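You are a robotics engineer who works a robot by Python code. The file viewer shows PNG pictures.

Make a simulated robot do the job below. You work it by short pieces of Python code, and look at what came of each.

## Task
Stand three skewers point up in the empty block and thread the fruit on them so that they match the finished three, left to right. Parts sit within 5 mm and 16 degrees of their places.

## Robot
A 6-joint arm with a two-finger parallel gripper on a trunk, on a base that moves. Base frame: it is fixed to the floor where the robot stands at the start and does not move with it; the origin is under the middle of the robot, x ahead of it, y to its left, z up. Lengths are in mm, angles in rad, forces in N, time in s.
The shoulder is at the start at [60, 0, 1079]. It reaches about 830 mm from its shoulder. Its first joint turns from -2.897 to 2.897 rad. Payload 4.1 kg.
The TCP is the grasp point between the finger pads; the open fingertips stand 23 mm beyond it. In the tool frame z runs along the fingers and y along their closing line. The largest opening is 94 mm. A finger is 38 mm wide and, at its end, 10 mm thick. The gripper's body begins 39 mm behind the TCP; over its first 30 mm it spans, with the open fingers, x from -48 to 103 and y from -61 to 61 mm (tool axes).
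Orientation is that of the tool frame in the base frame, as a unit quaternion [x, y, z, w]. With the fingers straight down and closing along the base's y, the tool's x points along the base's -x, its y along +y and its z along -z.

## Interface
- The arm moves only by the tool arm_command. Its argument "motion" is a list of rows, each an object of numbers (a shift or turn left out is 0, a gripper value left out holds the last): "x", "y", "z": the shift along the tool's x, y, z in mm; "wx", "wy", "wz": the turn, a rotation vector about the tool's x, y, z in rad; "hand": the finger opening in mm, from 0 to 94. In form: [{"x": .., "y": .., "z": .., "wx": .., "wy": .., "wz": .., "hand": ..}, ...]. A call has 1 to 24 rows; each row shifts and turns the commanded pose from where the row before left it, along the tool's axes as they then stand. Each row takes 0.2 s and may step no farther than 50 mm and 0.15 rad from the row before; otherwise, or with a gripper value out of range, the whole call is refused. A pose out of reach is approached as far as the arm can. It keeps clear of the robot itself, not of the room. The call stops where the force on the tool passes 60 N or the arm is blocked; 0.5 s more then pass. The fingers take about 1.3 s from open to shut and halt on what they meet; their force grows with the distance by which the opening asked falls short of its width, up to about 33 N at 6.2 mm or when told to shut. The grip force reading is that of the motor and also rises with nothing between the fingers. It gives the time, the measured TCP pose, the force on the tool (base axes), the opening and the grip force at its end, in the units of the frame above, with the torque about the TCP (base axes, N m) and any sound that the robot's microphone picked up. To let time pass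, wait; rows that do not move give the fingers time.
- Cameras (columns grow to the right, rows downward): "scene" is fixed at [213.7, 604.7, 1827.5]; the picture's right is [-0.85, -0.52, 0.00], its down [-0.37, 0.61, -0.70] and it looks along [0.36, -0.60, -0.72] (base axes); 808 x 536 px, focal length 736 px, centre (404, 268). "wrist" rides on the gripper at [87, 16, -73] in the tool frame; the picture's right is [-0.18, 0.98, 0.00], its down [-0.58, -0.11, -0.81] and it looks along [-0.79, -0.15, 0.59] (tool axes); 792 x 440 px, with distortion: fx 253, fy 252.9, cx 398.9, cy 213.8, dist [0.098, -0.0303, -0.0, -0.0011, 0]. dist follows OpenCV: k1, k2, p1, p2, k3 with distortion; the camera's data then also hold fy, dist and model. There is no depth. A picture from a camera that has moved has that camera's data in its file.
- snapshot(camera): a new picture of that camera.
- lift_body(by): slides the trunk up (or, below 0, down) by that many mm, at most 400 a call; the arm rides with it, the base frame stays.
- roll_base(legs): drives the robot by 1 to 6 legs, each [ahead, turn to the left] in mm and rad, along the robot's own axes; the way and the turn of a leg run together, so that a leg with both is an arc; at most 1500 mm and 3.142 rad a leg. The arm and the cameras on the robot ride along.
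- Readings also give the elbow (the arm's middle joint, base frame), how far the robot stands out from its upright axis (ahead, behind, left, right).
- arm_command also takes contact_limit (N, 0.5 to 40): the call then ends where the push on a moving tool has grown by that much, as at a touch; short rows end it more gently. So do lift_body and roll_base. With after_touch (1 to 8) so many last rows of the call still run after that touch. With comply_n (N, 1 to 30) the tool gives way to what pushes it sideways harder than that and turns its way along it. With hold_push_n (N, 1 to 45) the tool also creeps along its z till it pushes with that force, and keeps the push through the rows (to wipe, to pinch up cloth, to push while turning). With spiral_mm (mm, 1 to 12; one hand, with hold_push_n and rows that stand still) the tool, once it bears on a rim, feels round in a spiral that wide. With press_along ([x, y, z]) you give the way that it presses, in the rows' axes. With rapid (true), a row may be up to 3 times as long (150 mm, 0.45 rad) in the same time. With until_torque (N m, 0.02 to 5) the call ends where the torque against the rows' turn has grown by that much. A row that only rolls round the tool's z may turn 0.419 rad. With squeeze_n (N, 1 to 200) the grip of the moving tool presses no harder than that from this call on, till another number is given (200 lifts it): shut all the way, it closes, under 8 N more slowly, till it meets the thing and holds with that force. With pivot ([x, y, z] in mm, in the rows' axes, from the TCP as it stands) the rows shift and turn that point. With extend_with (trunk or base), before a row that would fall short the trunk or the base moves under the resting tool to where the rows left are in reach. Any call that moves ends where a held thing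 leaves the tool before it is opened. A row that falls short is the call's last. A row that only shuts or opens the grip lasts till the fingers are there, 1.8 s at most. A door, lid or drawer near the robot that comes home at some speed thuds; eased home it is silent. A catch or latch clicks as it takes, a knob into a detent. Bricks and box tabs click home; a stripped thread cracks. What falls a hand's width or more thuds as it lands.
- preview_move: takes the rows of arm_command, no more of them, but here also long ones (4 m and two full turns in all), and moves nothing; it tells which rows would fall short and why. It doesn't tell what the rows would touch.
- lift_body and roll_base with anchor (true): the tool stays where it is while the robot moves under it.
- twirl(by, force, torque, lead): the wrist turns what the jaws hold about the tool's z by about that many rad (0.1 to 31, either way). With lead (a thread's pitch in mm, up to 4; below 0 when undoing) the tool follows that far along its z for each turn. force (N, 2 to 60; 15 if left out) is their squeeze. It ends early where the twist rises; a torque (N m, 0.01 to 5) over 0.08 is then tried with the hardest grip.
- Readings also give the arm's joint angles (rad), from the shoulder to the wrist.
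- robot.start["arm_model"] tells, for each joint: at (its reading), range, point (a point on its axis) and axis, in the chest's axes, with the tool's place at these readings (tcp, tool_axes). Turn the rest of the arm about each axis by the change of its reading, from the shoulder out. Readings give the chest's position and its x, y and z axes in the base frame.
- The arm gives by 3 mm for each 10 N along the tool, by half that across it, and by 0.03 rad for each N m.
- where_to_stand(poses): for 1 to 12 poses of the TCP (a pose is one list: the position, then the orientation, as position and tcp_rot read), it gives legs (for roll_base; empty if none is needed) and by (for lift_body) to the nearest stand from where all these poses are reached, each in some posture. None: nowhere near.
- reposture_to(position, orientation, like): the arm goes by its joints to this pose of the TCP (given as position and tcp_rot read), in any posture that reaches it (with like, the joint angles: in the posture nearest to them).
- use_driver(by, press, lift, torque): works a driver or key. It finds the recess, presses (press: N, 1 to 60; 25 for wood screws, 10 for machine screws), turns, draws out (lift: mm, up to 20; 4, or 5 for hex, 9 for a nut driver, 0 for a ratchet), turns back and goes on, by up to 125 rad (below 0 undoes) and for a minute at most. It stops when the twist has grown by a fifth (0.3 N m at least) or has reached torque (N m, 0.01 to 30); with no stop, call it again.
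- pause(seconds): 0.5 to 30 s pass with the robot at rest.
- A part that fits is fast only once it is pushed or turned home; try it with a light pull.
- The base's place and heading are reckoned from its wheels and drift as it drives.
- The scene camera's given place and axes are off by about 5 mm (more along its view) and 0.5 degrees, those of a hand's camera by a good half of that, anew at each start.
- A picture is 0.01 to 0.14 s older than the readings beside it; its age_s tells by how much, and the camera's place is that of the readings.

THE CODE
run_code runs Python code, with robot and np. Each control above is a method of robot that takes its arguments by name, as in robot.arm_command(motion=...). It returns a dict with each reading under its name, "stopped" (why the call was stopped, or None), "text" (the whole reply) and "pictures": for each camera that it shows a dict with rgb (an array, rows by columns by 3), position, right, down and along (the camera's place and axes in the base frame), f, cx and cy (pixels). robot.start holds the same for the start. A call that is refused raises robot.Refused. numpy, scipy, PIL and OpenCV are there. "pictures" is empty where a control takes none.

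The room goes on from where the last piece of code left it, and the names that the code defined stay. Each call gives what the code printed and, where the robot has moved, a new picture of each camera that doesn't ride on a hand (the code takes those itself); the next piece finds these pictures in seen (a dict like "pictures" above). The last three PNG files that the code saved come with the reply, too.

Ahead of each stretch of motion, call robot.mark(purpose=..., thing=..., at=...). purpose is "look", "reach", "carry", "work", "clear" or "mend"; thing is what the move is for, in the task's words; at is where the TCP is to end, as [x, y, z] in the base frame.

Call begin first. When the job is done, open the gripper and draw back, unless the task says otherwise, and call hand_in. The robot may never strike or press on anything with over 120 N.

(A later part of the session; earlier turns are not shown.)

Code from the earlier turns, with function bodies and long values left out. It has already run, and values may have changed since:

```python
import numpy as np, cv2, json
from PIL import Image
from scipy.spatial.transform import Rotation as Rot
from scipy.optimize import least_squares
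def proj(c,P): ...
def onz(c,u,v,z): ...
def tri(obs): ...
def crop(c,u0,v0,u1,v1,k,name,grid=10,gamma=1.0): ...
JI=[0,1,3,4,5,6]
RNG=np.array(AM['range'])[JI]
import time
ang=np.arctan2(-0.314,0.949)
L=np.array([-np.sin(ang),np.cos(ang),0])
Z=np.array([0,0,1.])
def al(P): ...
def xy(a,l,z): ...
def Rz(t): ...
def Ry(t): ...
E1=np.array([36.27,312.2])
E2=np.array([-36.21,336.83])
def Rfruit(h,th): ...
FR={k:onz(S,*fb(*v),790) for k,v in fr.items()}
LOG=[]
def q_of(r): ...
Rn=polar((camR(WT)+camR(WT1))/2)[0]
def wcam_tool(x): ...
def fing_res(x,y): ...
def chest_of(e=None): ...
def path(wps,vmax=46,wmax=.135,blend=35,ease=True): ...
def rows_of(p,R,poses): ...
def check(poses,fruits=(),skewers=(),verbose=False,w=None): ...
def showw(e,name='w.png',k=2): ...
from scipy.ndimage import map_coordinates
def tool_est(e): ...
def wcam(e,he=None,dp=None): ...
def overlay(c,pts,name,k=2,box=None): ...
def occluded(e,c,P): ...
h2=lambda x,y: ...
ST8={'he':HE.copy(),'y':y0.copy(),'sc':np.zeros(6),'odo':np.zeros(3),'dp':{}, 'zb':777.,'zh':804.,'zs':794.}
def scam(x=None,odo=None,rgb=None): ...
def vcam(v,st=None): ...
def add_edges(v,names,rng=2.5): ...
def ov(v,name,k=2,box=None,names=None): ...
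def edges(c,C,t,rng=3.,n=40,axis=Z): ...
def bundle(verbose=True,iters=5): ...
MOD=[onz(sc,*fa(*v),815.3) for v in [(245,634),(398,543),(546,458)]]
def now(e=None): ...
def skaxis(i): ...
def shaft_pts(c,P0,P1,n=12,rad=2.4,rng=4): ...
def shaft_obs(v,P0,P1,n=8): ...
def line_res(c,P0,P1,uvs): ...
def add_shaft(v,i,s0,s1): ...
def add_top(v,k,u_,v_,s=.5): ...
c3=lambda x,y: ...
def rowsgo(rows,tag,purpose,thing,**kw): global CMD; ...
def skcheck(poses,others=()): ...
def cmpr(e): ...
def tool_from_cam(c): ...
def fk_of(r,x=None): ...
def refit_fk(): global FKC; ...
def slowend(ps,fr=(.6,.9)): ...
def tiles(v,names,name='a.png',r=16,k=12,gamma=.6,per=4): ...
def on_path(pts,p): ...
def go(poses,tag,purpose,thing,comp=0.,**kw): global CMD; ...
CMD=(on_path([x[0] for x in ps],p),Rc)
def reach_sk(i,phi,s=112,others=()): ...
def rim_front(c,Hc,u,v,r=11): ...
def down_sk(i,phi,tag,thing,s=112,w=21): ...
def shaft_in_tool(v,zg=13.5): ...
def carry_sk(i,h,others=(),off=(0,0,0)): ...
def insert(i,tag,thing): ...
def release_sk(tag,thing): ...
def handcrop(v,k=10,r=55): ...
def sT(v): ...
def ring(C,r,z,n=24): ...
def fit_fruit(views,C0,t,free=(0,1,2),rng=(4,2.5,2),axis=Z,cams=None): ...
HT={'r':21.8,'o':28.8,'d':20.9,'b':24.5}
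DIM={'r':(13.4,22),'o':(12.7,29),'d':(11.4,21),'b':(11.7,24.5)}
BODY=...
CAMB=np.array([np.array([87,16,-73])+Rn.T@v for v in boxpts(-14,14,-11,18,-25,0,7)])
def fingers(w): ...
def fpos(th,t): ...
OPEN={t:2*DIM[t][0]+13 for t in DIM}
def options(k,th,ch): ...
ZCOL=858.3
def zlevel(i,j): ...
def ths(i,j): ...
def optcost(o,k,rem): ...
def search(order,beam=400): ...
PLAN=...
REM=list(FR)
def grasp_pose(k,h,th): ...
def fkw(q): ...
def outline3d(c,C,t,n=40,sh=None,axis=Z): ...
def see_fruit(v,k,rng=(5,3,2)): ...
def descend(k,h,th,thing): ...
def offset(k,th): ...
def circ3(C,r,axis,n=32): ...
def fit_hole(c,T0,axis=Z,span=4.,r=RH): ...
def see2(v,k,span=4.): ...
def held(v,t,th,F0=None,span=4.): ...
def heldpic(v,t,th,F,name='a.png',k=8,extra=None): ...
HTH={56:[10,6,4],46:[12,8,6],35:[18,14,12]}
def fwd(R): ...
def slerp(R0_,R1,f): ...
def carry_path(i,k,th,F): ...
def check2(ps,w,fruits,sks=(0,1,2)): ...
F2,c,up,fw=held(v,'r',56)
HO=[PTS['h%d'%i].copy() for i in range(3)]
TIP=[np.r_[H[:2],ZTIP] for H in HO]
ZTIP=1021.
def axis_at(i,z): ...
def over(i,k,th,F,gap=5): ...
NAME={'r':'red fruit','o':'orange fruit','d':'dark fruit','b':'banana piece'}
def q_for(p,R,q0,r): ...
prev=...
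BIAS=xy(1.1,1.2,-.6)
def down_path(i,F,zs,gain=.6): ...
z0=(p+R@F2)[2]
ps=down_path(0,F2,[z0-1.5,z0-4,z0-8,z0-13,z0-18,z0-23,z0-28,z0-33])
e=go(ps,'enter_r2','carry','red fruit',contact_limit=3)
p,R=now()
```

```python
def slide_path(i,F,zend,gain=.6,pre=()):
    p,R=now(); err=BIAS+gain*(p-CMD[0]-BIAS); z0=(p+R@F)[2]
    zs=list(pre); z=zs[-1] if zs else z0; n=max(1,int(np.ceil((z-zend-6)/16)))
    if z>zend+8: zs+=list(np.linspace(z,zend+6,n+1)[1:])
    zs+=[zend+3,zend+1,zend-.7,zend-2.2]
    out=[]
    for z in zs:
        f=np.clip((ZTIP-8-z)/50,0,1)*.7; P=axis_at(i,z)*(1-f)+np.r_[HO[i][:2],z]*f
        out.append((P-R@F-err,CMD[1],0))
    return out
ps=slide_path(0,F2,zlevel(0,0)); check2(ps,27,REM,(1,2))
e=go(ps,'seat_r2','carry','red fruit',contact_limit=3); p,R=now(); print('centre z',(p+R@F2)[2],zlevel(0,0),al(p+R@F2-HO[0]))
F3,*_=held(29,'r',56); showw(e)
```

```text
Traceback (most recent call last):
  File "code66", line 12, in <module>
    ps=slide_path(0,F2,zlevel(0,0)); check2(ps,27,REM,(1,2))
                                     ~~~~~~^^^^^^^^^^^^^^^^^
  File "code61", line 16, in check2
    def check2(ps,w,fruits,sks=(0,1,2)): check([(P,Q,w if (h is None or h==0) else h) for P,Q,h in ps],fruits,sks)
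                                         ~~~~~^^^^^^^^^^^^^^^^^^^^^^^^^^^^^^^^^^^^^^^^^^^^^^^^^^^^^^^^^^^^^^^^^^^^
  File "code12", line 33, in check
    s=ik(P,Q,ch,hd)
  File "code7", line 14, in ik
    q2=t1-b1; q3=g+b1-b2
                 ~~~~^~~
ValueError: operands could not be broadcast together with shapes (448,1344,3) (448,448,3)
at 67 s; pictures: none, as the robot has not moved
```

```python
def ik(p,R,chest,head,_L1=float(np.linalg.norm(E1)),_L2=float(np.linalg.norm(E2)),_b1=float(np.arctan2(*E1)),_b2=float(np.arctan2(*E2))):
    Rc=Rz(head); pc=Rc.T@(p-chest); Rr=Rc.T@R
    w=pc-177*Rr[:,2]-np.array([60,0,0.1]); r=np.hypot(w[0],w[1]); yaw=np.arctan2(w[1],w[0]); D=np.hypot(r,w[2])
    if D>_L1+_L2-1e-6: return []
    g=np.arccos(np.clip((D*D-_L1*_L1-_L2*_L2)/(2*_L1*_L2),-1,1))
    t1=np.arctan2(r,w[2])-np.arctan2(_L2*np.sin(g),_L1+_L2*np.cos(g))
    q2=t1-_b1; q3=g+_b1-_b2
    M=(Rz(yaw)@Ry(q2+q3)).T@Rr
    q5=np.arccos(np.clip(M[2,2],-1,1)); q4=np.arctan2(M[1,2],M[0,2]); q6=np.arctan2(M[2,1],-M[2,0])
    wr=lambda x:(x+np.pi)%(2*np.pi)-np.pi
    return [np.array([-yaw,q2,q3,q4,q5,q6]),np.array([-yaw,q2,q3,wr(q4+np.pi),-q5,wr(q6+np.pi)])]
ps=slide_path(0,F2,zlevel(0,0)); check2(ps,27,REM,(1,2))
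e=go(ps,'seat_r2','carry','red fruit',contact_limit=3); p,R=now(); print('centre z',(p+R@F2)[2],zlevel(0,0),al(p+R@F2-HO[0]))
F3,*_=held(29,'r',56); showw(e)
```

```text
rows 13 joint margin 0.23 jump 0.06 end q [0.91 0.65 2.28 1.92 0.89 0.24] {'sk1': 34, 'blk': 41, 'o1': 97, 'fa1': 102, 'plate': 115}
29 seat_r2 | at [ 637.8 -148.3  888.1] err [1.28 1.14 2.42] [-0.09 -0.2  -0.21] vs cmd [ 1.29  1.13 -0.  ] | F [ 1.4 -0.2  1.6] w 27.0 gf 3.1 t 73.8
["stopped in row 13: the force on the tool changed by as much as was asked; the commanded pose now lies on the row's line, as far along as the tool got"]
centre z 869.1785118705874 869.1999999999999 [-1.14  0.1  52.4 ]
held: hole off (ahead, side) [-0.43 -0.81] 0.72
at 74 s; pictures: scene, w.png
```

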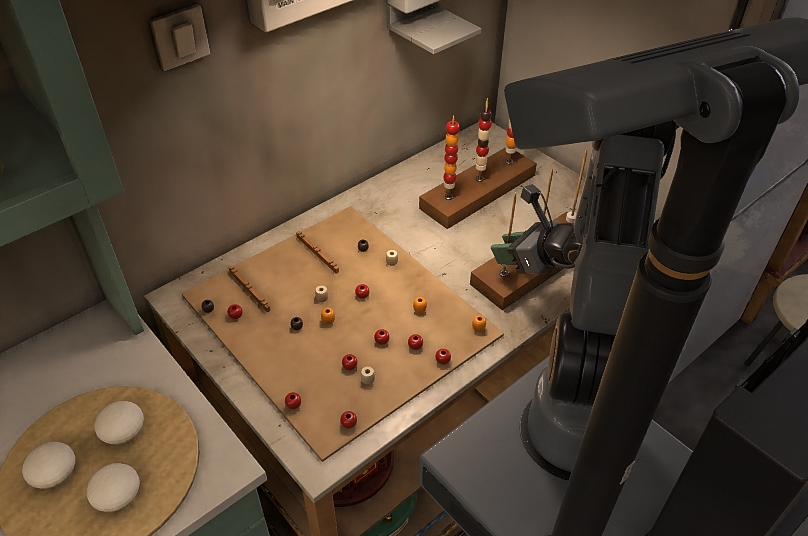

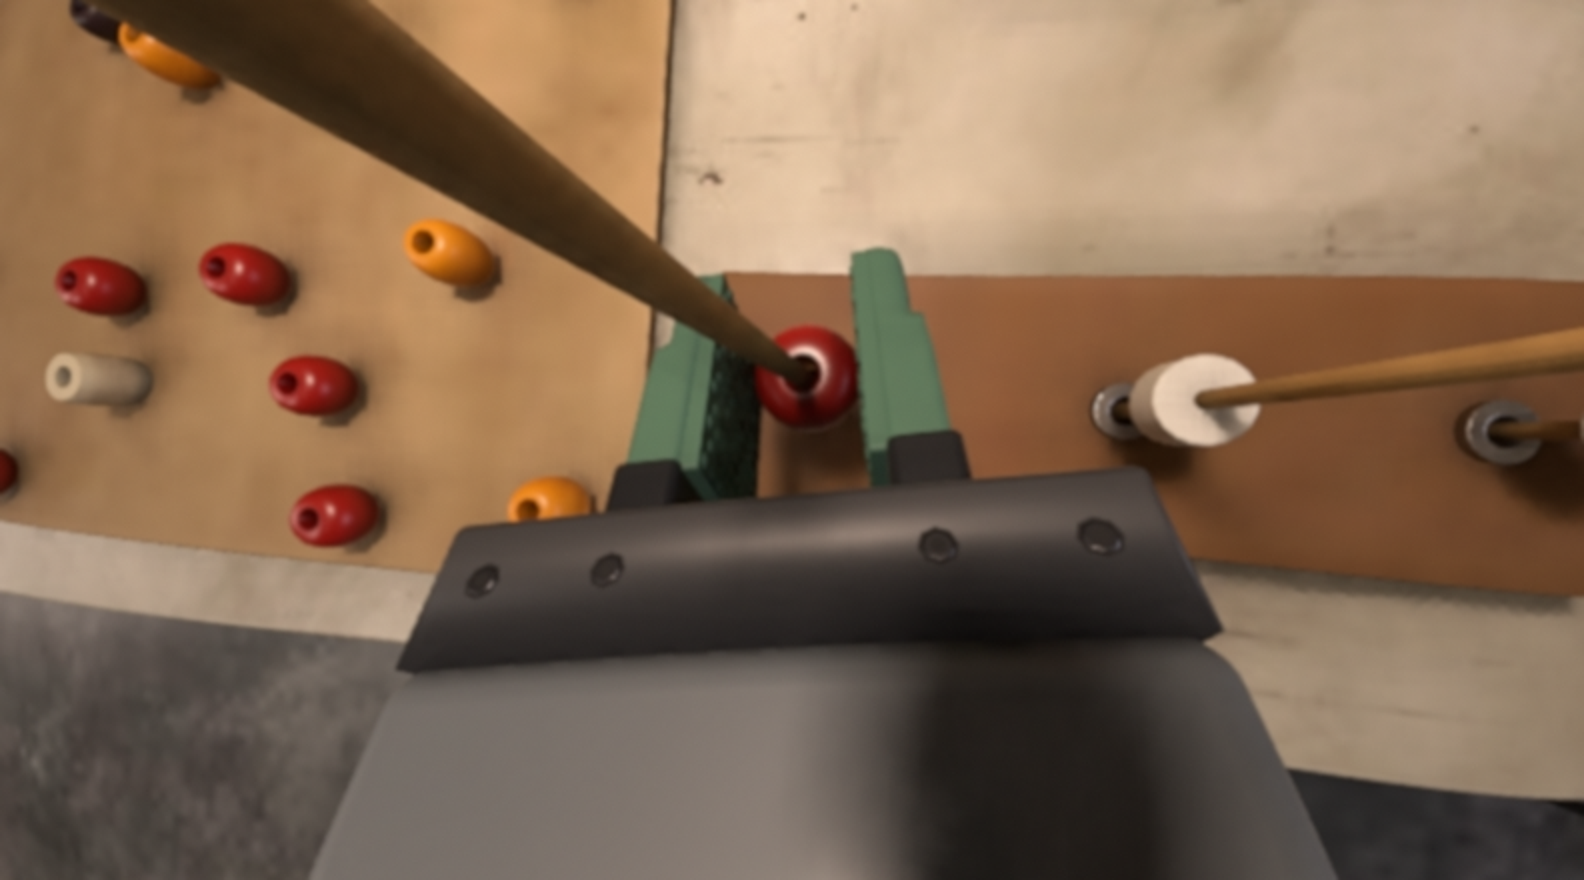

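```python
from scipy.optimize import minimize
STK=[ZCOL+HT['r'],ZCOL,ZCOL]; CHEST,HEAD=chest_of()
def RF(hv,tv):
    h=np.radians(np.atleast_1d(hv))+ang; t=np.radians(np.atleast_1d(tv)); H=np.c_[np.cos(h),np.sin(h),0*h]
    z=np.sin(t)[:,None]*H-np.cos(t)[:,None]*Z; x=np.cos(t)[:,None]*H+np.sin(t)[:,None]*Z
    return np.stack([x,np.cross(z,x),z],2)
def hth_of(R): return np.degrees(np.arctan2(R[1,2],R[0,2])-ang),np.degrees(np.arccos(-R[2,2]))
def obstacles(fruits,skip=()):
    O=[];N=[]
    for k in fruits:
        r,h=DIM[k[0]]
        for dz in ((0,) if k[0] in 'rd' else (-4,4)): O.append([*(FR[k]+Z*dz),r+(1 if k[0]=='b' else 0)]); N.append(k)
    for i in range(3):
        if i in skip: continue
        for z in np.arange(850,ZTIP+1,5.): O.append([*HO[i][:2],z,14.5 if z<STK[i]-5 else 6]); N.append('sk%d'%i)
    for l_ in (244,84):
        for a_ in np.arange(880,1013,6.): O.append([*xy(a_,l_,799),7.5]); N.append('bar')
    for m in MOD:
        for z in np.arange(850,1025,12.): O.append([*m[:2],z,16]); N.append('model')
    for a_ in (604,644,684):
        for l_ in np.arange(-107,-380,-20.): O.append([*xy(a_,l_,809),9]); N.append('block')
    return np.array(O),N
def hand_clear(P,R,w,O,F=None):
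    Q=np.einsum('nij,nmi->nmj',R,O[None,:,:3]-P[:,None]); Qa=Q.copy(); Qa[...,1]=np.abs(Q[...,1])
    def bx(X,lo,hi): d=np.maximum(lo-X,X-hi); return np.linalg.norm(np.maximum(d,0),axis=2)+np.minimum(d.max(2),0)
    Qf=Qa.copy(); Qf[...,1]-=np.reshape(w,(-1,1))/2
    D=[bx(Qf,np.array([-19,0,9]),np.array([19,10,22])),bx(Qf,np.array([-19,0,-39]),np.array([19,14,9])),bx(Q,np.array([-27,-47,-92]),np.array([27,47,-39])),bx(Q,np.array([-49,-16,-86]),np.array([-27,16,-47])),
       np.linalg.norm(Q-[0,0,-118],axis=2)-47,np.linalg.norm(Q-[0,0,-177],axis=2)-60,bx((Q-[87,16,-73])@Rn.T,np.array([-14,-8,-25]),np.array([14,18,0]))]
    if F is not None: D.append(np.linalg.norm(Q-F,axis=2)-16)
    return np.min(D,0)-O[None,:,3]
def smooth(Wp,vmax=46,wmax=7.5,blend=.7,tail=(.7,)):
    "Wp rows: x,y,z,heading,lean,opening"
    Wp=np.array(Wp,float); d=np.diff(Wp,axis=0); seg=np.maximum(np.maximum(np.linalg.norm(d[:,:3],axis=1)/vmax,np.hypot(d[:,3],d[:,4])/wmax),1e-3); s=np.r_[0,np.cumsum(seg)]; T=s[-1]
    n=int(np.ceil(T+1)); wv=np.ones(n); wv[0]=wv[-1]=.5; t=np.cumsum(wv)/wv.sum()*T
    t=np.r_[t[:-1],[t[-2]+(T-t[-2])*f for f in tail],T]; dense=np.linspace(0,T,36)[1:]
    def at(t):
        b=np.minimum(np.minimum(blend,t),T-t); ts=t[:,None]+b[:,None]*np.linspace(-1,1,11)
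        return np.stack([np.interp(ts,s,Wp[:,k]).mean(1) for k in range(6)],1)
    return at(t),at(dense),T
def qs_of(X):
    R=RF(X[:,3],X[:,4]); Rc=Rz(HEAD); pc=(X[:,:3]-CHEST)@Rc; Rr=Rc.T@R; w=pc-177*Rr[:,:,2]-[60,0,.1]
    l1,l2=np.linalg.norm(E1),np.linalg.norm(E2); a1,a2=np.arctan2(*E1),np.arctan2(*E2)
    r=np.hypot(w[:,0],w[:,1]); yaw=np.arctan2(w[:,1],w[:,0]); g=np.arccos(np.clip((r*r+w[:,2]**2-l1*l1-l2*l2)/(2*l1*l2),-1,1))
    q2=np.arctan2(r,w[:,2])-np.arctan2(l2*np.sin(g),l1+l2*np.cos(g))-a1; q3=g+a1-a2
    M=np.swapaxes((Rot.from_euler('ZY',np.c_[yaw,q2+q3])).as_matrix(),1,2)@Rr
    return np.c_[-yaw,q2,q3,np.arctan2(M[:,1,2],M[:,0,2]),np.arccos(np.clip(M[:,2,2],-1,1)),np.arctan2(M[:,2,1],-M[:,2,0])]
def plan(head,vias,tail,fruits,F=None,want=14,tag=''):
    O,N=obstacles(fruits); vias=np.array(vias,float); sc_=np.array([20,20,20,8.])
    def build(x): V=vias.copy(); V[:,:4]+=x.reshape(-1,4)*sc_; return np.vstack([head,V,tail])
    def ev(x):
        X,D,T=smooth(build(x)); q=qs_of(D); m=np.minimum(q-RNG[:,0],RNG[:,1]-q).min(1); cl=hand_clear(D[:,:3],RF(D[:,3],D[:,4]),D[:,5],O,F)
        return X,D,T,q,m,cl
    def cost(x):
        X,D,T,q,m,cl=ev(x); c=cl.min(1); acc=np.diff(D[:,:3],2,axis=0)
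        return T+(np.maximum(0,want-c)**2).sum()*.02+(np.maximum(0,.2-m)**2).sum()*150+(np.maximum(0,.38-q[:,4])**2).sum()*100+(np.maximum(0,.65-q[:,2])**2).sum()*100+(np.maximum(0,872-D[:,2])**2).sum()*.0004+np.abs(np.diff(q,axis=0)).sum()*.5+(acc**2).sum()*.002+.02*x@x
    x=minimize(cost,np.zeros(vias.shape[0]*4),method='L-BFGS-B',options={'maxiter':40,'eps':1e-3}).x
    X,D,T,q,m,cl=ev(x); worst={}
    for j in np.argsort(cl.min(0))[:60]: worst.setdefault(N[j],round(float(cl[:,j].min())))
    qx=qs_of(X); print(tag,'rows',len(X),'joint margin %.2f'%m.min(),'j5 min %.2f'%q[:,4].min(),'step %.2f'%np.abs(np.diff(qx,axis=0)).max(),dict(list(worst.items())[:4]))
    PLN.update(X=X,cl=cl,m=m,D=D,N=N)
    return [(x_[:3],RF(x_[3],x_[4])[0],x_[5]) for x_ in X]
PLN={}
def reach_path(k,h,th,i_from,t_from):
    p,R=CMD; h0,th0=hth_of(R); fw=fwd(R); w0=OPEN[t_from]; w=OPEN[k[0]]
    pg,Rg=grasp_pose(k,h,th); pre=pg+Z*45-BIAS
    b=p-34*fw+Z*14; zt=max(b[2]+10,905)
    v1=xy(al(b)[0]-10,-125,zt); v2=v1+(pre-v1)*.35; v2[2]=zt
    head=[[*p,h0,th0,w0],[*b,h0,th0,w0]]; tail=[[*(pre+Z*14),h,th,w],[*pre,h,th,w]]
    if i_from==0: v1=xy(al(b)[0]-3,-95,zt)
    vias=[[*v1,h0+(h-h0)*.35+8,th0+(th-th0)*.3,w],[*v2,h0+(h-h0)*.6+8,th0+(th-th0)*.6,w]]
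    ps=plan(head,vias,tail,REM,tag='reach '+k)
    return [(p,R,w0)]+ps
t0=time.time(); ps=reach_path('o3',44,56,0,'r'); print(time.time()-t0); print(np.c_[al(PLN['X'][:,:3]),PLN['X'][:,3:]].round()); print(PLN['cl'].min(1).round())
```

```text
reach o3 rows 12 joint margin 0.19 j5 min 0.78 step 0.15 {'sk0': 5, 'o3': 23, 'b2': 35, 'sk1': 45}
10.640631198883057
[[ 616. -153.  896.   10.   56.   40.]
 [ 587. -142.  900.   15.   56.   39.]
 [ 598. -110.  899.   23.   56.   38.]
 [ 623.  -71.  899.   30.   56.   38.]
 [ 649.  -33.  899.   37.   56.   38.]
 [ 674.    5.  896.   40.   56.   38.]
 [ 700.   43.  892.   41.   56.   38.]
 [ 726.   81.  888.   42.   56.   38.]
 [ 751.  119.  884.   43.   56.   38.]
 [ 775.  155.  877.   44.   56.   38.]
 [ 782.  164.  872.   44.   56.   38.]
 [ 782.  164.  865.   44.   56.   38.]]
[ 5. 11. 14. 17. 19. 18. 14. 13. 13. 18. 21. 22. 27. 29. 33. 36. 38. 36. 34. 34. 36. 39. 44. 50. 57. 55. 55. 55. 52. 51. 49. 42. 36. 32. 23.]
at 74 s; pictures: none, as the robot has not moved
```

```python
def run(ps,tag,purpose,thing,**kw):
    pv=robot.preview_move(motion=rows_of(*CMD,ps))['text']; assert 'every row' in pv,pv
    e=go(ps,tag,purpose,thing,**kw); assert not e['r']['stopped'] or 'contact_limit' in kw; return e
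def descend(k,h,th):
    v=len(LOG)-1; C,Hc,n,m,s=see2(v,k); print('seen',al(Hc-FR[k]).round(2),'outline-hole',al(C-Hc).round(2),n,m,s); assert s>.4 and np.linalg.norm(Hc-FR[k])<5.5
    R=Rfruit(h,th); p,_=now(); err=BIAS+.7*(p-CMD[0]-BIAS); pg=Hc-R@fpos(th,k[0])-err; p=CMD[0]; w=OPEN[k[0]]
    ps=[(p+(pg-p)*[1,1,0]*min(1,2*f)+(pg-p)*[0,0,1]*f,R,w) for f in (.3,.65,.88,.97,1)]
    check(ps,[j for j in REM if j!=k],(0,1,2))
    e=run(ps,'at_'+k,'reach',NAME[k[0]]); v=len(LOG)-1
    C,Hc,n,m,s=see2(v,k); p,R=now(); d=Hc-(p+R@fpos(th,k[0])); o=np.array([d@fwd(R),d@R[:,1],d[2]]); print('fruit off (ahead, side, up)',o.round(2),'outline-hole',(R.T@(C-Hc)).round(2),n,m,s)
    assert s>.4; return o
def grip(k,th,o):
    assert abs(o[0])<3.5 and abs(o[1])<4 and abs(o[2])<2.5
    rows=([{'y':round(float(o[1]+.2),2),'hand':OPEN[k[0]]-4}] if abs(o[1]+.2)>.45 else [])+[{'hand':0}]
    e=rowsgo(rows,'grip_'+k,'reach',NAME[k[0]],squeeze_n=5); v=len(LOG)-1
    F,*_=held(v,k[0],th); a=np.radians(th); F=F+o[2]*np.array([np.sin(a),0,-np.cos(a)])
    assert abs(e['r']['grip_width']-2*DIM[k[0]][0])<3; return F
e=run(ps,'pre_o3','reach','orange fruit')
o=descend('o3',44,56); heldpic(len(LOG)-1,'o',56,held(len(LOG)-1,'o',56)[0])
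```

```text
30 pre_o3 | at [780.6 165.9 861.6] err [-1.2   1.49 -3.17] [-0.13  0.06 -0.03] vs cmd [-1.2   1.49 -3.17] | F [ 0.4 -0.8 -0.4] w 39.3 gf 0.0 t 77.3
seen [-1.66 -0.36  0.  ] outline-hole [-0.3  0.5  0. ] 40 (0.17, -0.85) 0.55
rows 5 joint margin 0.54 jump 0.05 end q [0.05 0.92 1.99 2.18 0.83 0.23] {'r9': 16, 'r6': 16, 'b2': 16, 'd2': 28, 'r5': 41}
31 at_o3 | at [781.2 164.5 819.3] err [-0.56  0.64 -2.26] [-0.09  0.07 -0.05] vs cmd [-0.56  0.64 -2.26] | F [-0.4 -0.4 -0.2] w 39.3 gf 0.1 t 78.7
fruit off (ahead, side, up) [ 0.49 -0.05 -0.13] outline-hole [ 0.16 -0.15  0.23] 35 (0.14, -0.79) 0.68
held: hole off (ahead, side) [ 0.41 -0.01] 0.68
at 79 s; pictures: scene, a.png
```

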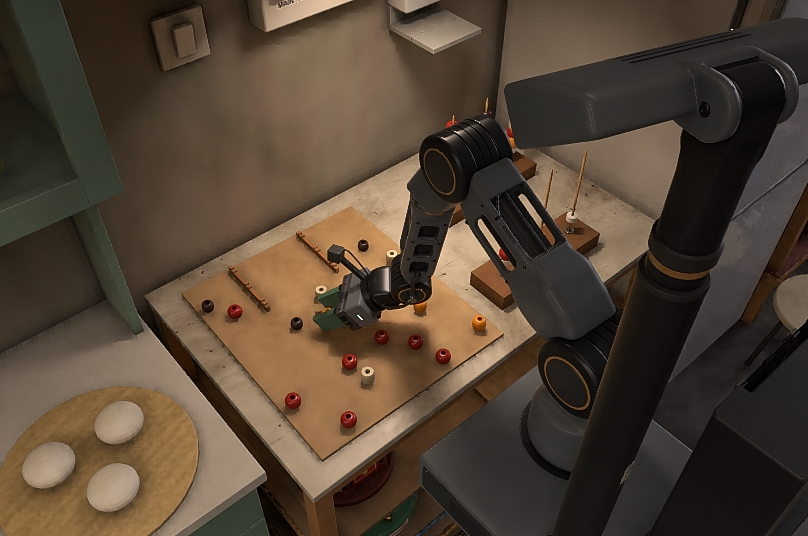

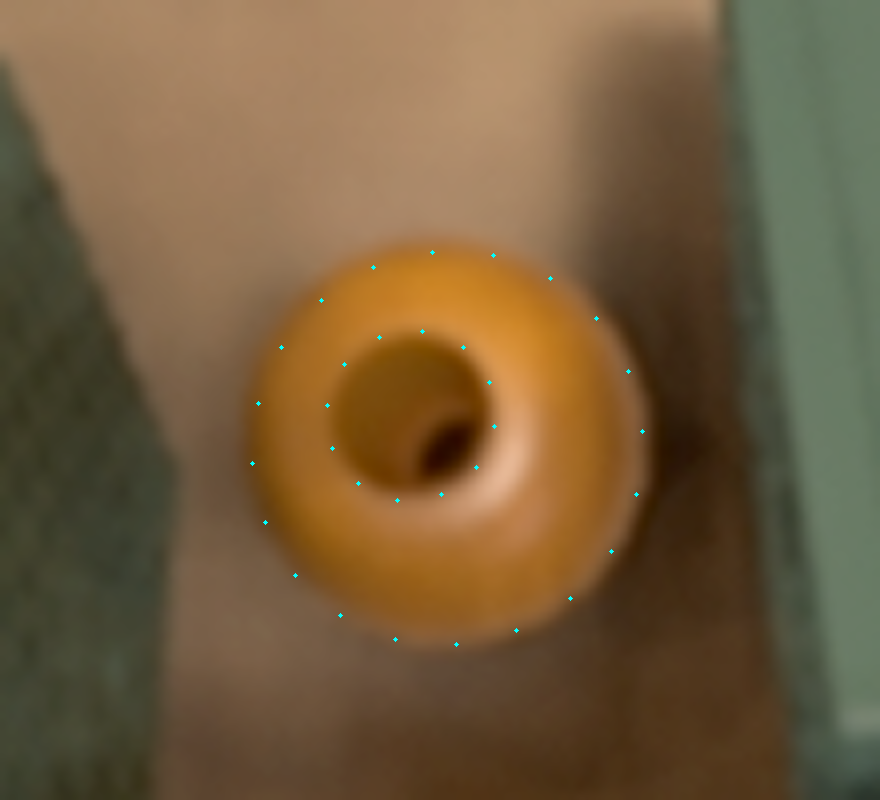

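```python
_go=go
def go(poses,tag,purpose,thing,**kw):
    global CMD
    e=_go(poses,tag,purpose,thing,**kw)
    if not e['r']['stopped']:
        p,R=now(e); dr=Rot.from_matrix(R@CMD[1].T).as_rotvec()
        CMD=(CMD[0]+.4*(p-CMD[0]-BIAS),Rot.from_rotvec(.15*dr).as_matrix()@CMD[1])
    return e
CMD=(CMD[0]+.6*(now()[0]-CMD[0]-BIAS),CMD[1])
def carry_path(i,k,th,F):
    p,R=CMD; h0,th0=hth_of(R); h=HTH[th][i]; Rt=Rfruit(h,th); fw=fwd(Rt); w=2*DIM[k[0]][0]
    end=np.r_[HO[i][:2],ZTIP]+Z*(HT[k[0]]/2+17)-31*fw-Rt@F-BIAS
    side=np.r_[HO[0][:2],ZTIP]+Z*(HT[k[0]]/2+17)-20*fw-Rt@F+75*L
    up=p+Z*42; mid=up+(side-up)*.45; mid[2]=up[2]+(side[2]-up[2])*.6
    head=[[*p,h0,th0,w],[*up,h0,th0,w]]; vias=[[*mid,h0+(h-h0)*.3+5,th,w],[*side,h0+(h-h0)*.7+5,th,w]]; tail=[[*end,h,th,w]]
    return [(P,Q,0) for P,Q,_ in plan(head,vias,tail,REM,F,want=16,tag='carry '+k)]
def tippic(i,t,th,F):
    v=len(LOG)-1; c=vcam(v); p,R=now(); T0=np.r_[HO[i][:2],ZTIP]; uv=proj(c,T0); u0,v0=int(uv[0])-22,int(uv[1])-16
    a=crop(c,u0,v0,u0+44,v0+44,18,None,5,.7); cv2.drawMarker(a,(int((uv[0]-u0+.5)*18),int((uv[1]-v0+.5)*18)),(0,255,0),cv2.MARKER_CROSS,14,1)
    heldpic(v,t,th,F,'a.png',k=7); b=np.array(Image.open('a.png')); b=np.pad(b,((0,a.shape[0]-b.shape[0]),(0,0),(0,0)))
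    Image.fromarray(np.hstack([a,b])).save('a.png'); print('axis at',uv.round(1),'crop origin',u0,v0); CUR.update(u0=u0,v0=v0)
CUR={}
def take(n,o):
    i,j,k,h,th=PLAN[n]; F=grip(k,th,o); REM.remove(k)
    e=run(carry_path(i,k,th,F),'near_%d_%d'%(i,j),'carry',NAME[k[0]])
    F2,*_=held(len(LOG)-1,k[0],th,F,2.5); CUR.update(n=n,F=F2); tippic(i,k[0],th,F2); showw(e,k=1)
take(1,o)
```

```text
32 grip_o3 stopped: None | at [781.5 164.7 819.4] vs cmd [ 0.75  1.16 -1.17] | F [ 0.2  0.6 -0.1] w 23.3 gf 6.8 t 81.0
['mean force: [-0.02, 0.1, 0.23]']
held: hole off (ahead, side) [0.15 0.17] 0.6
carry o3 rows 13 joint margin 0.20 j5 min 0.80 step 0.14 {'sk0': 16, 'b2': 26, 'r6': 27, 'r9': 29}
33 near_0_1 | at [ 610.4 -152.9 1071. ] err [3.44 1.71 0.86] [-0.03 -0.09  0.11] vs cmd [3.44 1.71 0.86] | F [-0.1  0.6 -0.2] w 23.3 gf 7.0 t 84.0
held: hole off (ahead, side) [-0.03 -0.1 ] 0.63
axis at [407.  150.7] crop origin 384 134
at 84 s; pictures: scene, a.png, w.png
```

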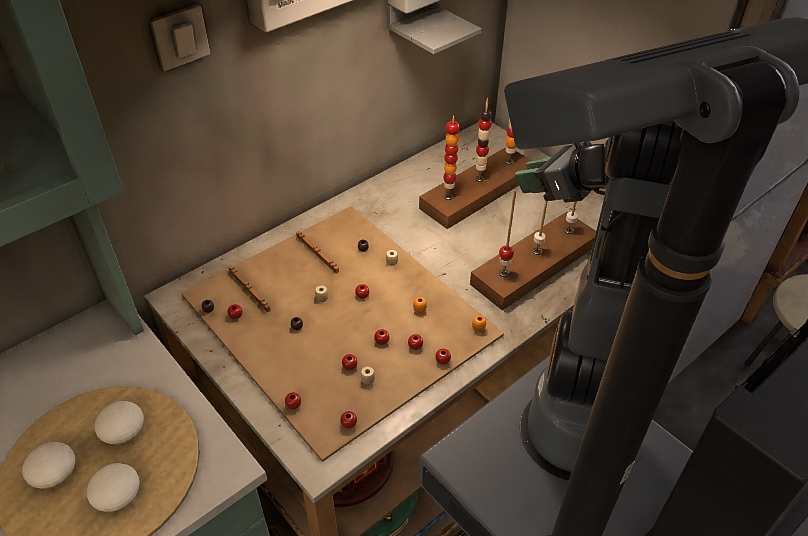

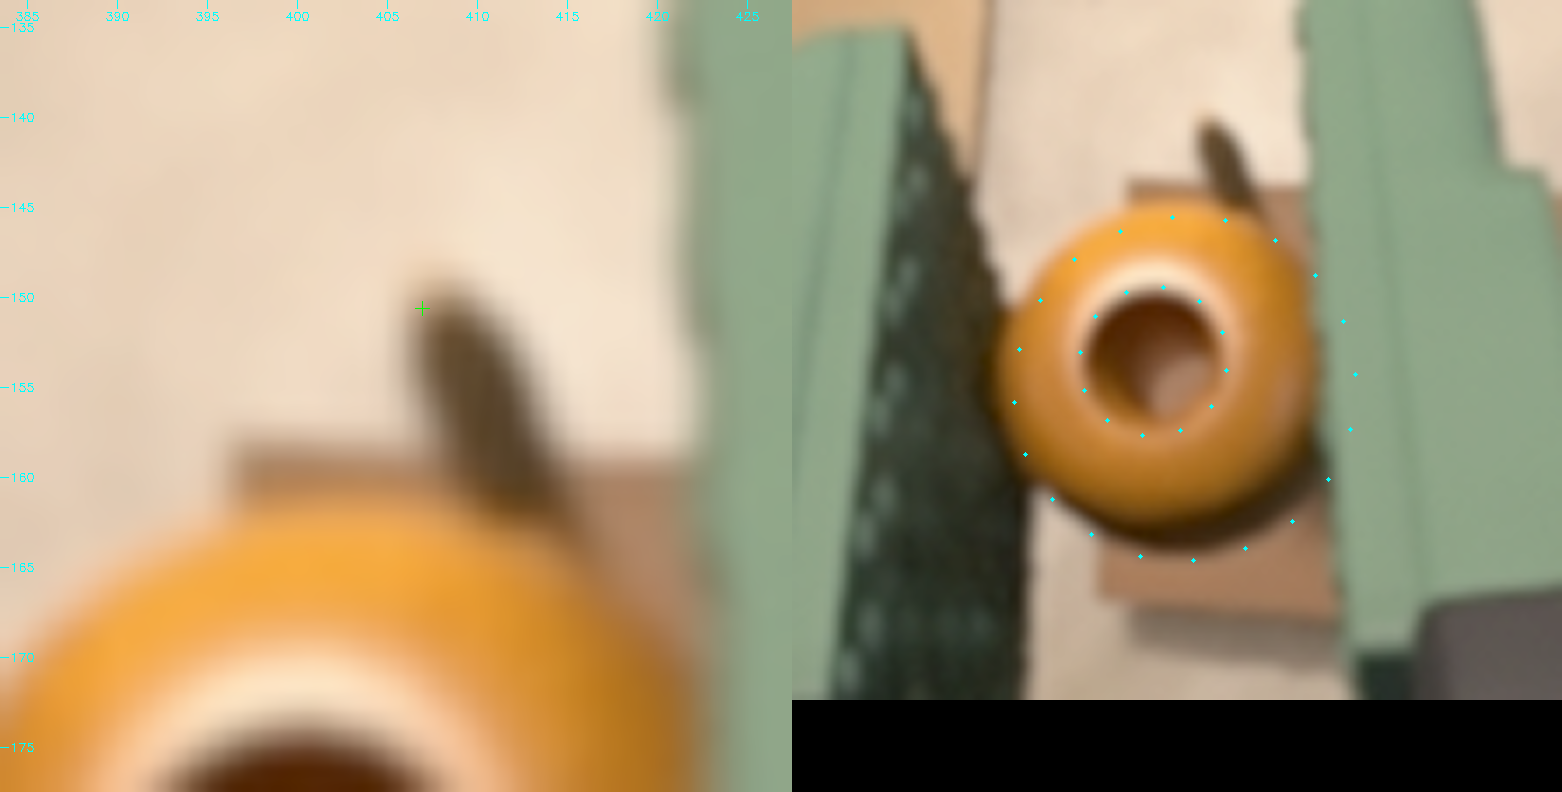

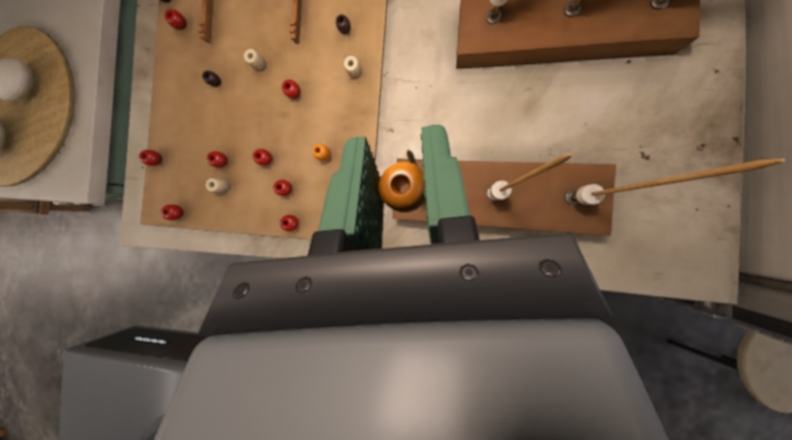

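```python
def held_centre(v,t,th,F):
    "fore-aft centre of the held fruit from the free arcs of its outline"
    c=wcam_tool(ST8['he']); c['rgb']=LOG[v]['wrist']['rgb']; a=np.radians(th); up=np.array([np.sin(a),0,-np.cos(a)]); fw=np.array([np.cos(a),0,np.sin(a)])
    im=(c['rgb'].astype(float)/255)**.6*255; d=F-c['position']; d/=np.linalg.norm(d); e1=fw-d*(fw@d); e1/=np.linalg.norm(e1); e2=np.cross(d,e1); rr=np.arange(-3,3.01,.1); out=[]
    for base in (0,np.pi):
        o=[]
        for ph in base+np.radians(np.arange(-36,37,6)):
            u=np.cos(ph)*e1+np.sin(ph)*e2; q=proj(c,F+np.outer(DIM[t][0]+rr,u)); pr=np.stack([map_coordinates(im[...,k],q[:,::-1].T,order=1) for k in range(3)],1)
            g=np.convolve(np.linalg.norm(np.gradient(pr,axis=0),axis=1),np.ones(5)/5,'same'); j=np.argmax(g); lo=max(0,j-7); w=np.maximum(g[lo:j+8]-.5*g[j],0); o.append(w@rr[lo:j+8]/w.sum())
        out.append(np.median(o))
    return (out[0]-out[1])/2,np.round(out,2),up,fw
for v,t,F in ((25,'r',F2),(26,'r',F2),(31,'o',CUR['F']),(32,'o',CUR['F']),(33,'o',CUR['F'])):
    Fh,*_=held(v,t,56,F,2.5); print(v,held_centre(v,t,56,Fh)[:2])
heldpic(32,'o',56,CUR['F'],'a.png'); a_=np.array(Image.open('a.png')); heldpic(33,'o',56,CUR['F'],'a.png'); Image.fromarray(np.hstack([a_,np.array(Image.open('a.png'))])).save('a.png')
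```

```text
held: hole off (ahead, side) [-0.1   0.03] 0.62
25 (np.float64(-0.48367828473598384), array([-0.04,  0.93]))
held: hole off (ahead, side) [-0.19  0.05] 0.71
26 (np.float64(0.30894449882211494), array([ 0.41, -0.2 ]))
held: hole off (ahead, side) [ 0.39 -0.11] 0.68
31 (np.float64(0.011808358454513737), array([0.24, 0.21]))
held: hole off (ahead, side) [ 0.1  -0.03] 0.6
32 (np.float64(0.05626356059210949), array([0.36, 0.25]))
held: hole off (ahead, side) [0. 0.] 0.63
33 (np.float64(0.7169616453160141), array([ 0.81, -0.63]))
at 84 s; pictures: a.png
```

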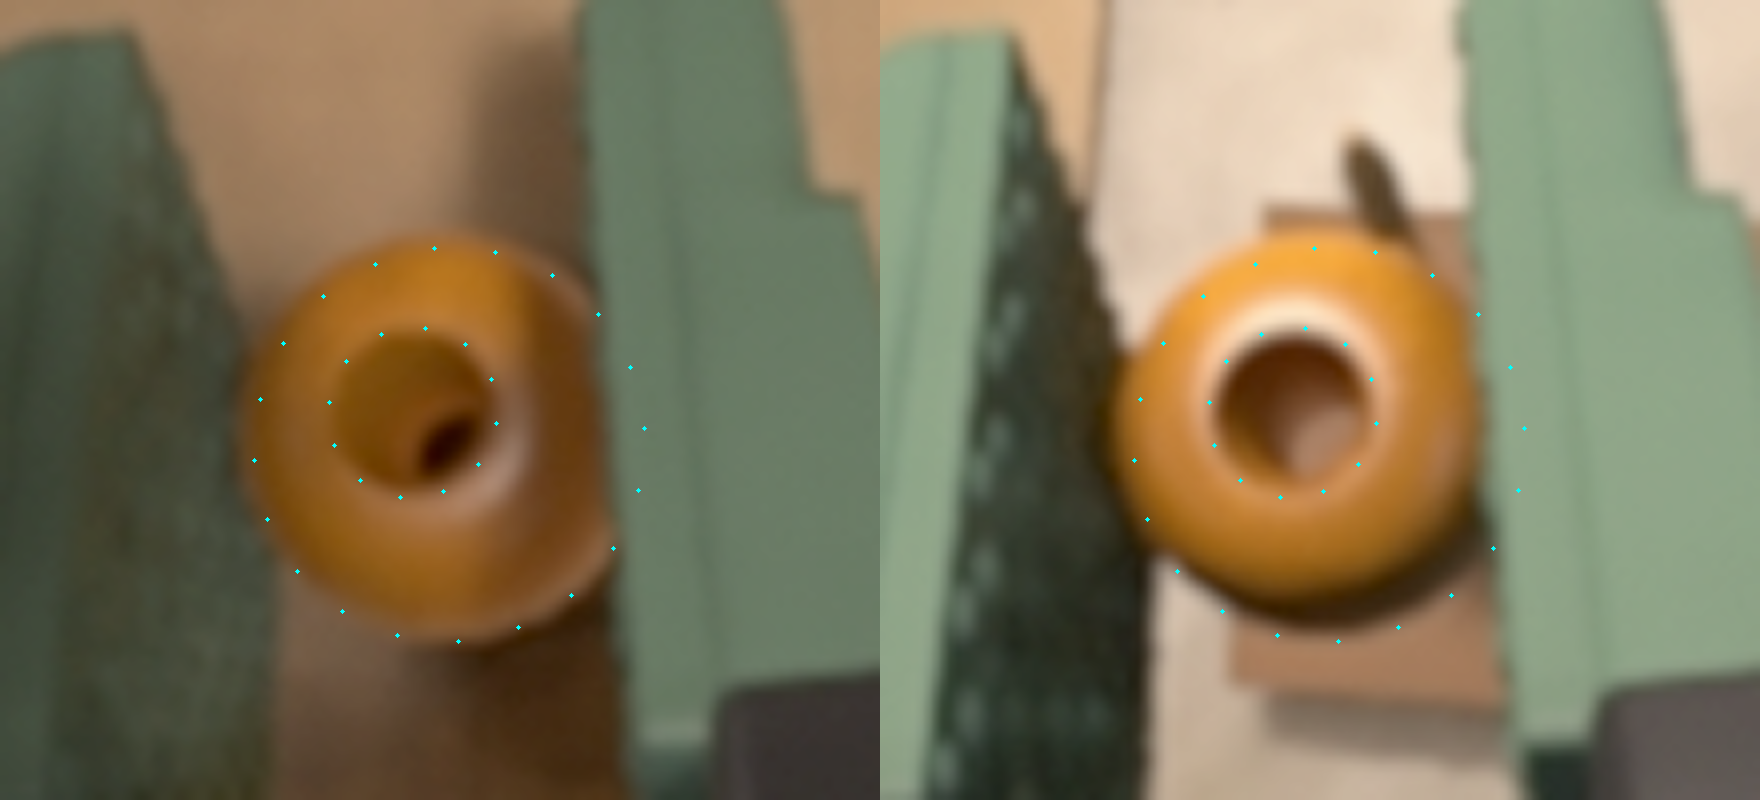

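```python
def thread(u,v_):
    n=CUR['n']; F=CUR['F']; i,j,k,h,th=PLAN[n]; t=k[0]; v=len(LOG)-1
    TIP[i]=onz(vcam(v),u,v_,ZTIP); print('tip off axis',al(TIP[i]-HO[i])[:2]); assert np.linalg.norm((TIP[i]-HO[i])[:2])<7
    p,R=now(); err=BIAS+.6*(p-CMD[0]-BIAS); end=TIP[i]+Z*(HT[t]/2+6)-R@F-err; pc=CMD[0]
    e=run([(pc+(end-pc)*[f,f,g],CMD[1],0) for f,g in ((.45,.15),(.85,.5),(.98,.85),(1,1))],'over_'+k,'carry',NAME[t])
    p,R=now(); d=p+R@F-TIP[i]; print('fruit-tip',al(d).round(2)); z0=(p+R@F)[2]; assert np.linalg.norm(d[:2])<4
    zend=STK[i]+HT[t]/2; pre=[z for z in (z0-2,z0-5,z0-10,z0-17,z0-26) if z>zend+7]
    ps=slide_path(i,F,zend,.8,pre); check2(ps,2*DIM[t][0],REM,[x for x in range(3) if x!=i])
    e=go(ps,'seat_'+k,'carry',NAME[t],contact_limit=3); p,R=now(); zc=(p+R@F)[2]
    print('centre z %.1f expected %.1f model %.1f'%(zc,zend,zlevel(i,j)),'off axis',al(p+R@F-HO[i])[:2]); showw(e,k=1)
    CUR['seated']=abs(zc-zend)<3
    if CUR['seated']: STK[i]=zend+HT[t]/2
    return CUR['seated']
print(thread(407.7,149.8))
```

```text
tip off axis [ 0.57 -0.44]
34 over_o3 | at [ 638.4 -150.  1057.8] err [ 1.11 -0.04 -0.83] [-0.02 -0.15  0.04] vs cmd [ 1.11 -0.04 -0.83] | F [-0.3 -0.5  0.4] w 23.3 gf 6.6 t 85.1
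fruit-tip [-0.81 -1.43 19.65]
rows 17 joint margin 0.23 jump 0.06 end q [0.91 0.56 2.3  1.87 0.87 0.32] {'sk1': 34, 'blk': 65, 'fa1': 101, 'o1': 113, 'plate': 125}
35 seat_o3 | at [ 638.6 -148.1  913.5] err [1.02 0.67 3.34] [-0.04 -0.17  0.06] vs cmd [ 1.02  0.67 -0.  ] | F [ 0.4 -0.2  1.1] w 23.3 gf 6.7 t 92.2
["stopped in row 17: the force on the tool changed by as much as was asked; the commanded pose now lies on the row's line, as far along as the tool got"]
centre z 896.4 expected 894.5 model 894.5 off axis [-0.    0.01]
True
at 92 s; pictures: scene, w.png
```

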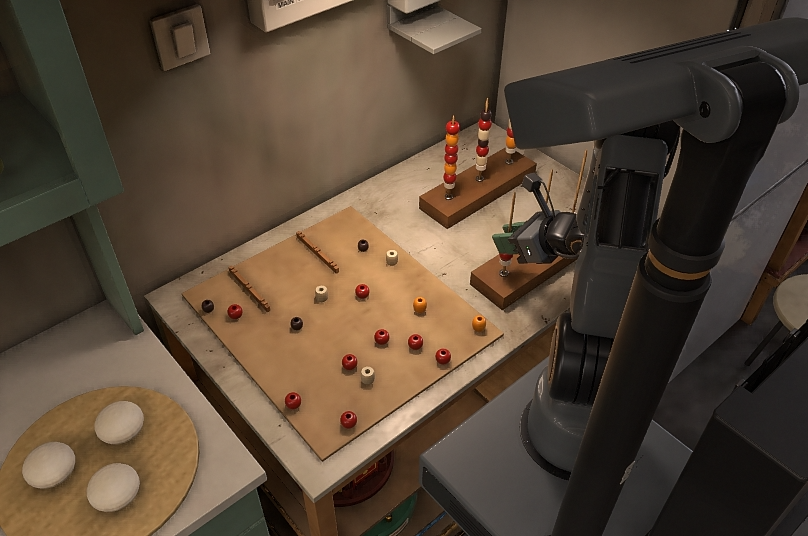

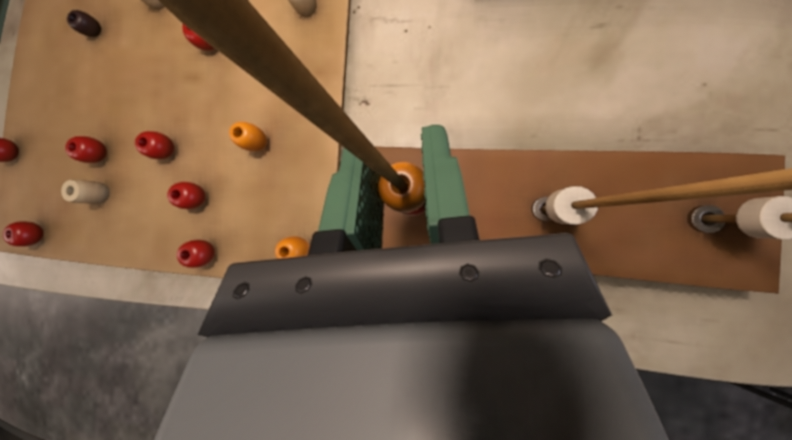

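```python
def own_clear(n):
    i,j,k,h,th=PLAN[n]; a=np.radians(th); up=np.array([np.sin(a),0,-np.cos(a)]); Pp=fpos(th,k[0])+np.outer(np.arange(15,ZTIP-zlevel(i,j)+1,2),up)
    B=np.vstack([BODY,CAMB,np.linspace([34,10,-100],[83,16,-83],12)]); return round(float(np.min(np.linalg.norm(Pp[:,None]-B[None],axis=2))-2.4),1)
print([own_clear(n) for n in range(18)])
def fetch(n,do_take=True):
    i,j,k,h,th=PLAN[n]; ip,_,kp,_,_=PLAN[n-1]; assert CUR['seated']
    ps=reach_path(k,h,th,ip,kp[0]); assert PLN['m'].min()>.08 and PLN['cl'][4:].min()>6
    run(ps,'pre_'+k,'reach',NAME[k[0]]); o=descend(k,h,th); CUR['o']=o
    if do_take: take(n,o)
fetch(2)
```

```text
[4.0, 5.8, 9.4, 9.4, 5.7, 28.3, 3.8, 7.3, 20.9, 20.5, 20.8, 31.2, 3.7, 10.6, 20.5, 20.7, 8.0, 23.7]
reach r9 rows 12 joint margin 0.19 j5 min 0.49 step 0.20 {'sk0': 5, 'r9': 28, 'sk1': 44, 'o2': 52}
36 pre_r9 | at [796.2  79.5 862. ] err [ 2.19  0.79 -2.08] [-0.11  0.16 -0.1 ] vs cmd [ 2.19  0.79 -2.08] | F [-0.1  0.2  0.4] w 40.5 gf 0.1 t 95.6
seen [-1.46 -0.67  0.  ] outline-hole [-0.3  0.5  0. ] 40 (0.11, -0.32) 0.62
rows 5 joint margin 0.36 jump 0.04 end q [0.12 0.85 2.02 2.5  0.57 0.22] {'o2': 20, 'b2': 32, 'r6': 40, 'bar2': 49, 'b3': 61}
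37 at_r9 | at [792.7  79.9 818.7] err [ 0.61  1.7  -0.93] [-0.17  0.1  -0.12] vs cmd [ 0.61  1.7  -0.93] | F [-0.5 -0.6  0.4] w 40.5 gf 0.1 t 97.0
fruit off (ahead, side, up) [ 0.7   0.9  -0.29] outline-hole [ 0.01 -0.32  0.01] 40 (0.23, -0.44) 0.74
38 grip_r9 stopped: None | at [793.3  78.  819.3] vs cmd [ 1.01  0.57 -0.27] | F [ 0.3  0.2 -0.1] w 26.7 gf 5.9 t 98.7
held: hole off (ahead, side) [0.44 0.07] 0.68
carry r9 rows 12 joint margin 0.26 j5 min 0.52 step 0.23 {'sk0': 16, 'o2': 32, 'b2': 40, 'r6': 51}
39 near_0_2 | at [ 610.9 -155.4 1068.8] err [ 1.02  0.02 -0.85] [ 0.02 -0.23  0.35] vs cmd [ 1.02  0.02 -0.85] | F [0.  0.  0.3] w 26.4 gf 6.0 t 101.6
held: hole off (ahead, side) [0.22 0.04] 0.66
axis at [402.  134.5] crop origin 379 118
at 102 s; pictures: scene, a.png, w.png
```

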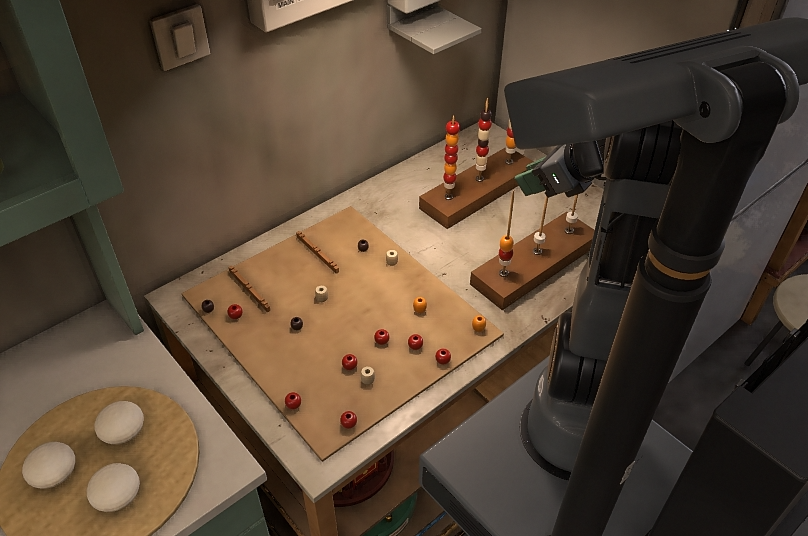

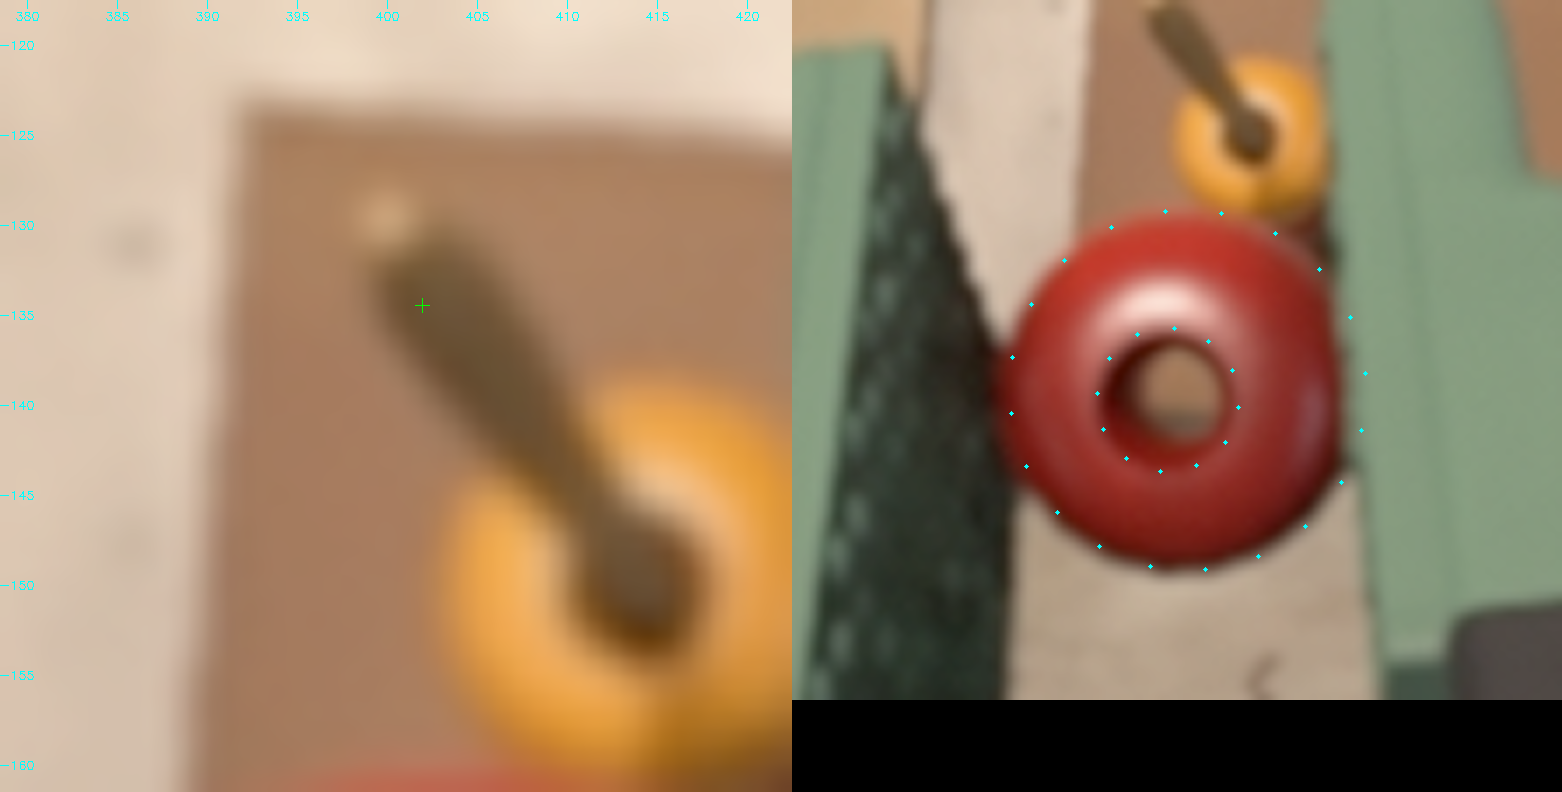

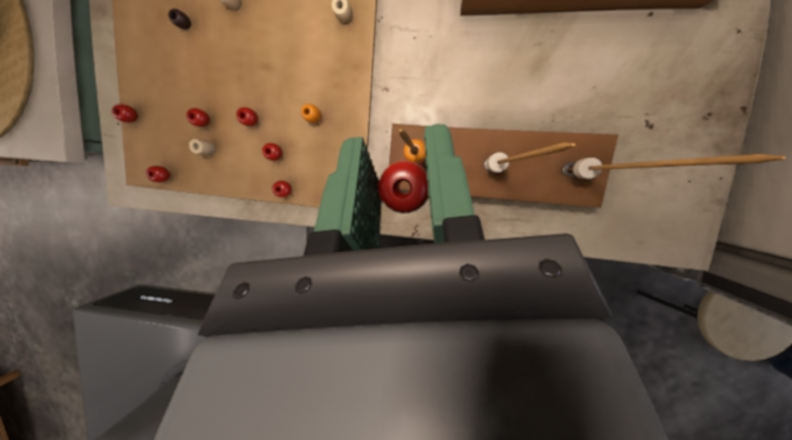

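```python
print(thread(400.0,129.6))
```

```text
tip off axis [2.73 1.48]
40 over_r9 | at [ 643.4 -146.3 1058.6] err [ 0.67  0.84 -0.14] [-0.04 -0.02  0.02] vs cmd [ 0.67  0.84 -0.14] | F [-0.   0.1  0.1] w 26.4 gf 6.6 t 102.6
fruit-tip [-0.46  0.02 17.44]
rows 15 joint margin 0.29 jump 0.07 end q [0.85 0.42 2.27 1.6  0.68 0.64] {'sk1': 33, 'fa1': 89, 'blk': 92, 'sk2': 127, 'o1': 130}
41 seat_r9 | at [ 642.8 -147.7  940.3] err [2.16 0.93 2.22] [-0.02  0.    0.06] vs cmd [ 2.15  0.92 -0.01] | F [ 0.2 -0.   0.5] w 26.4 gf 5.6 t 108.8
["stopped in row 15: the force on the tool changed by as much as was asked; the commanded pose now lies on the row's line, as far along as the tool got"]
centre z 920.2 expected 919.8 model 919.8 off axis [1.68 0.14]
True
at 109 s; pictures: scene, w.png
```

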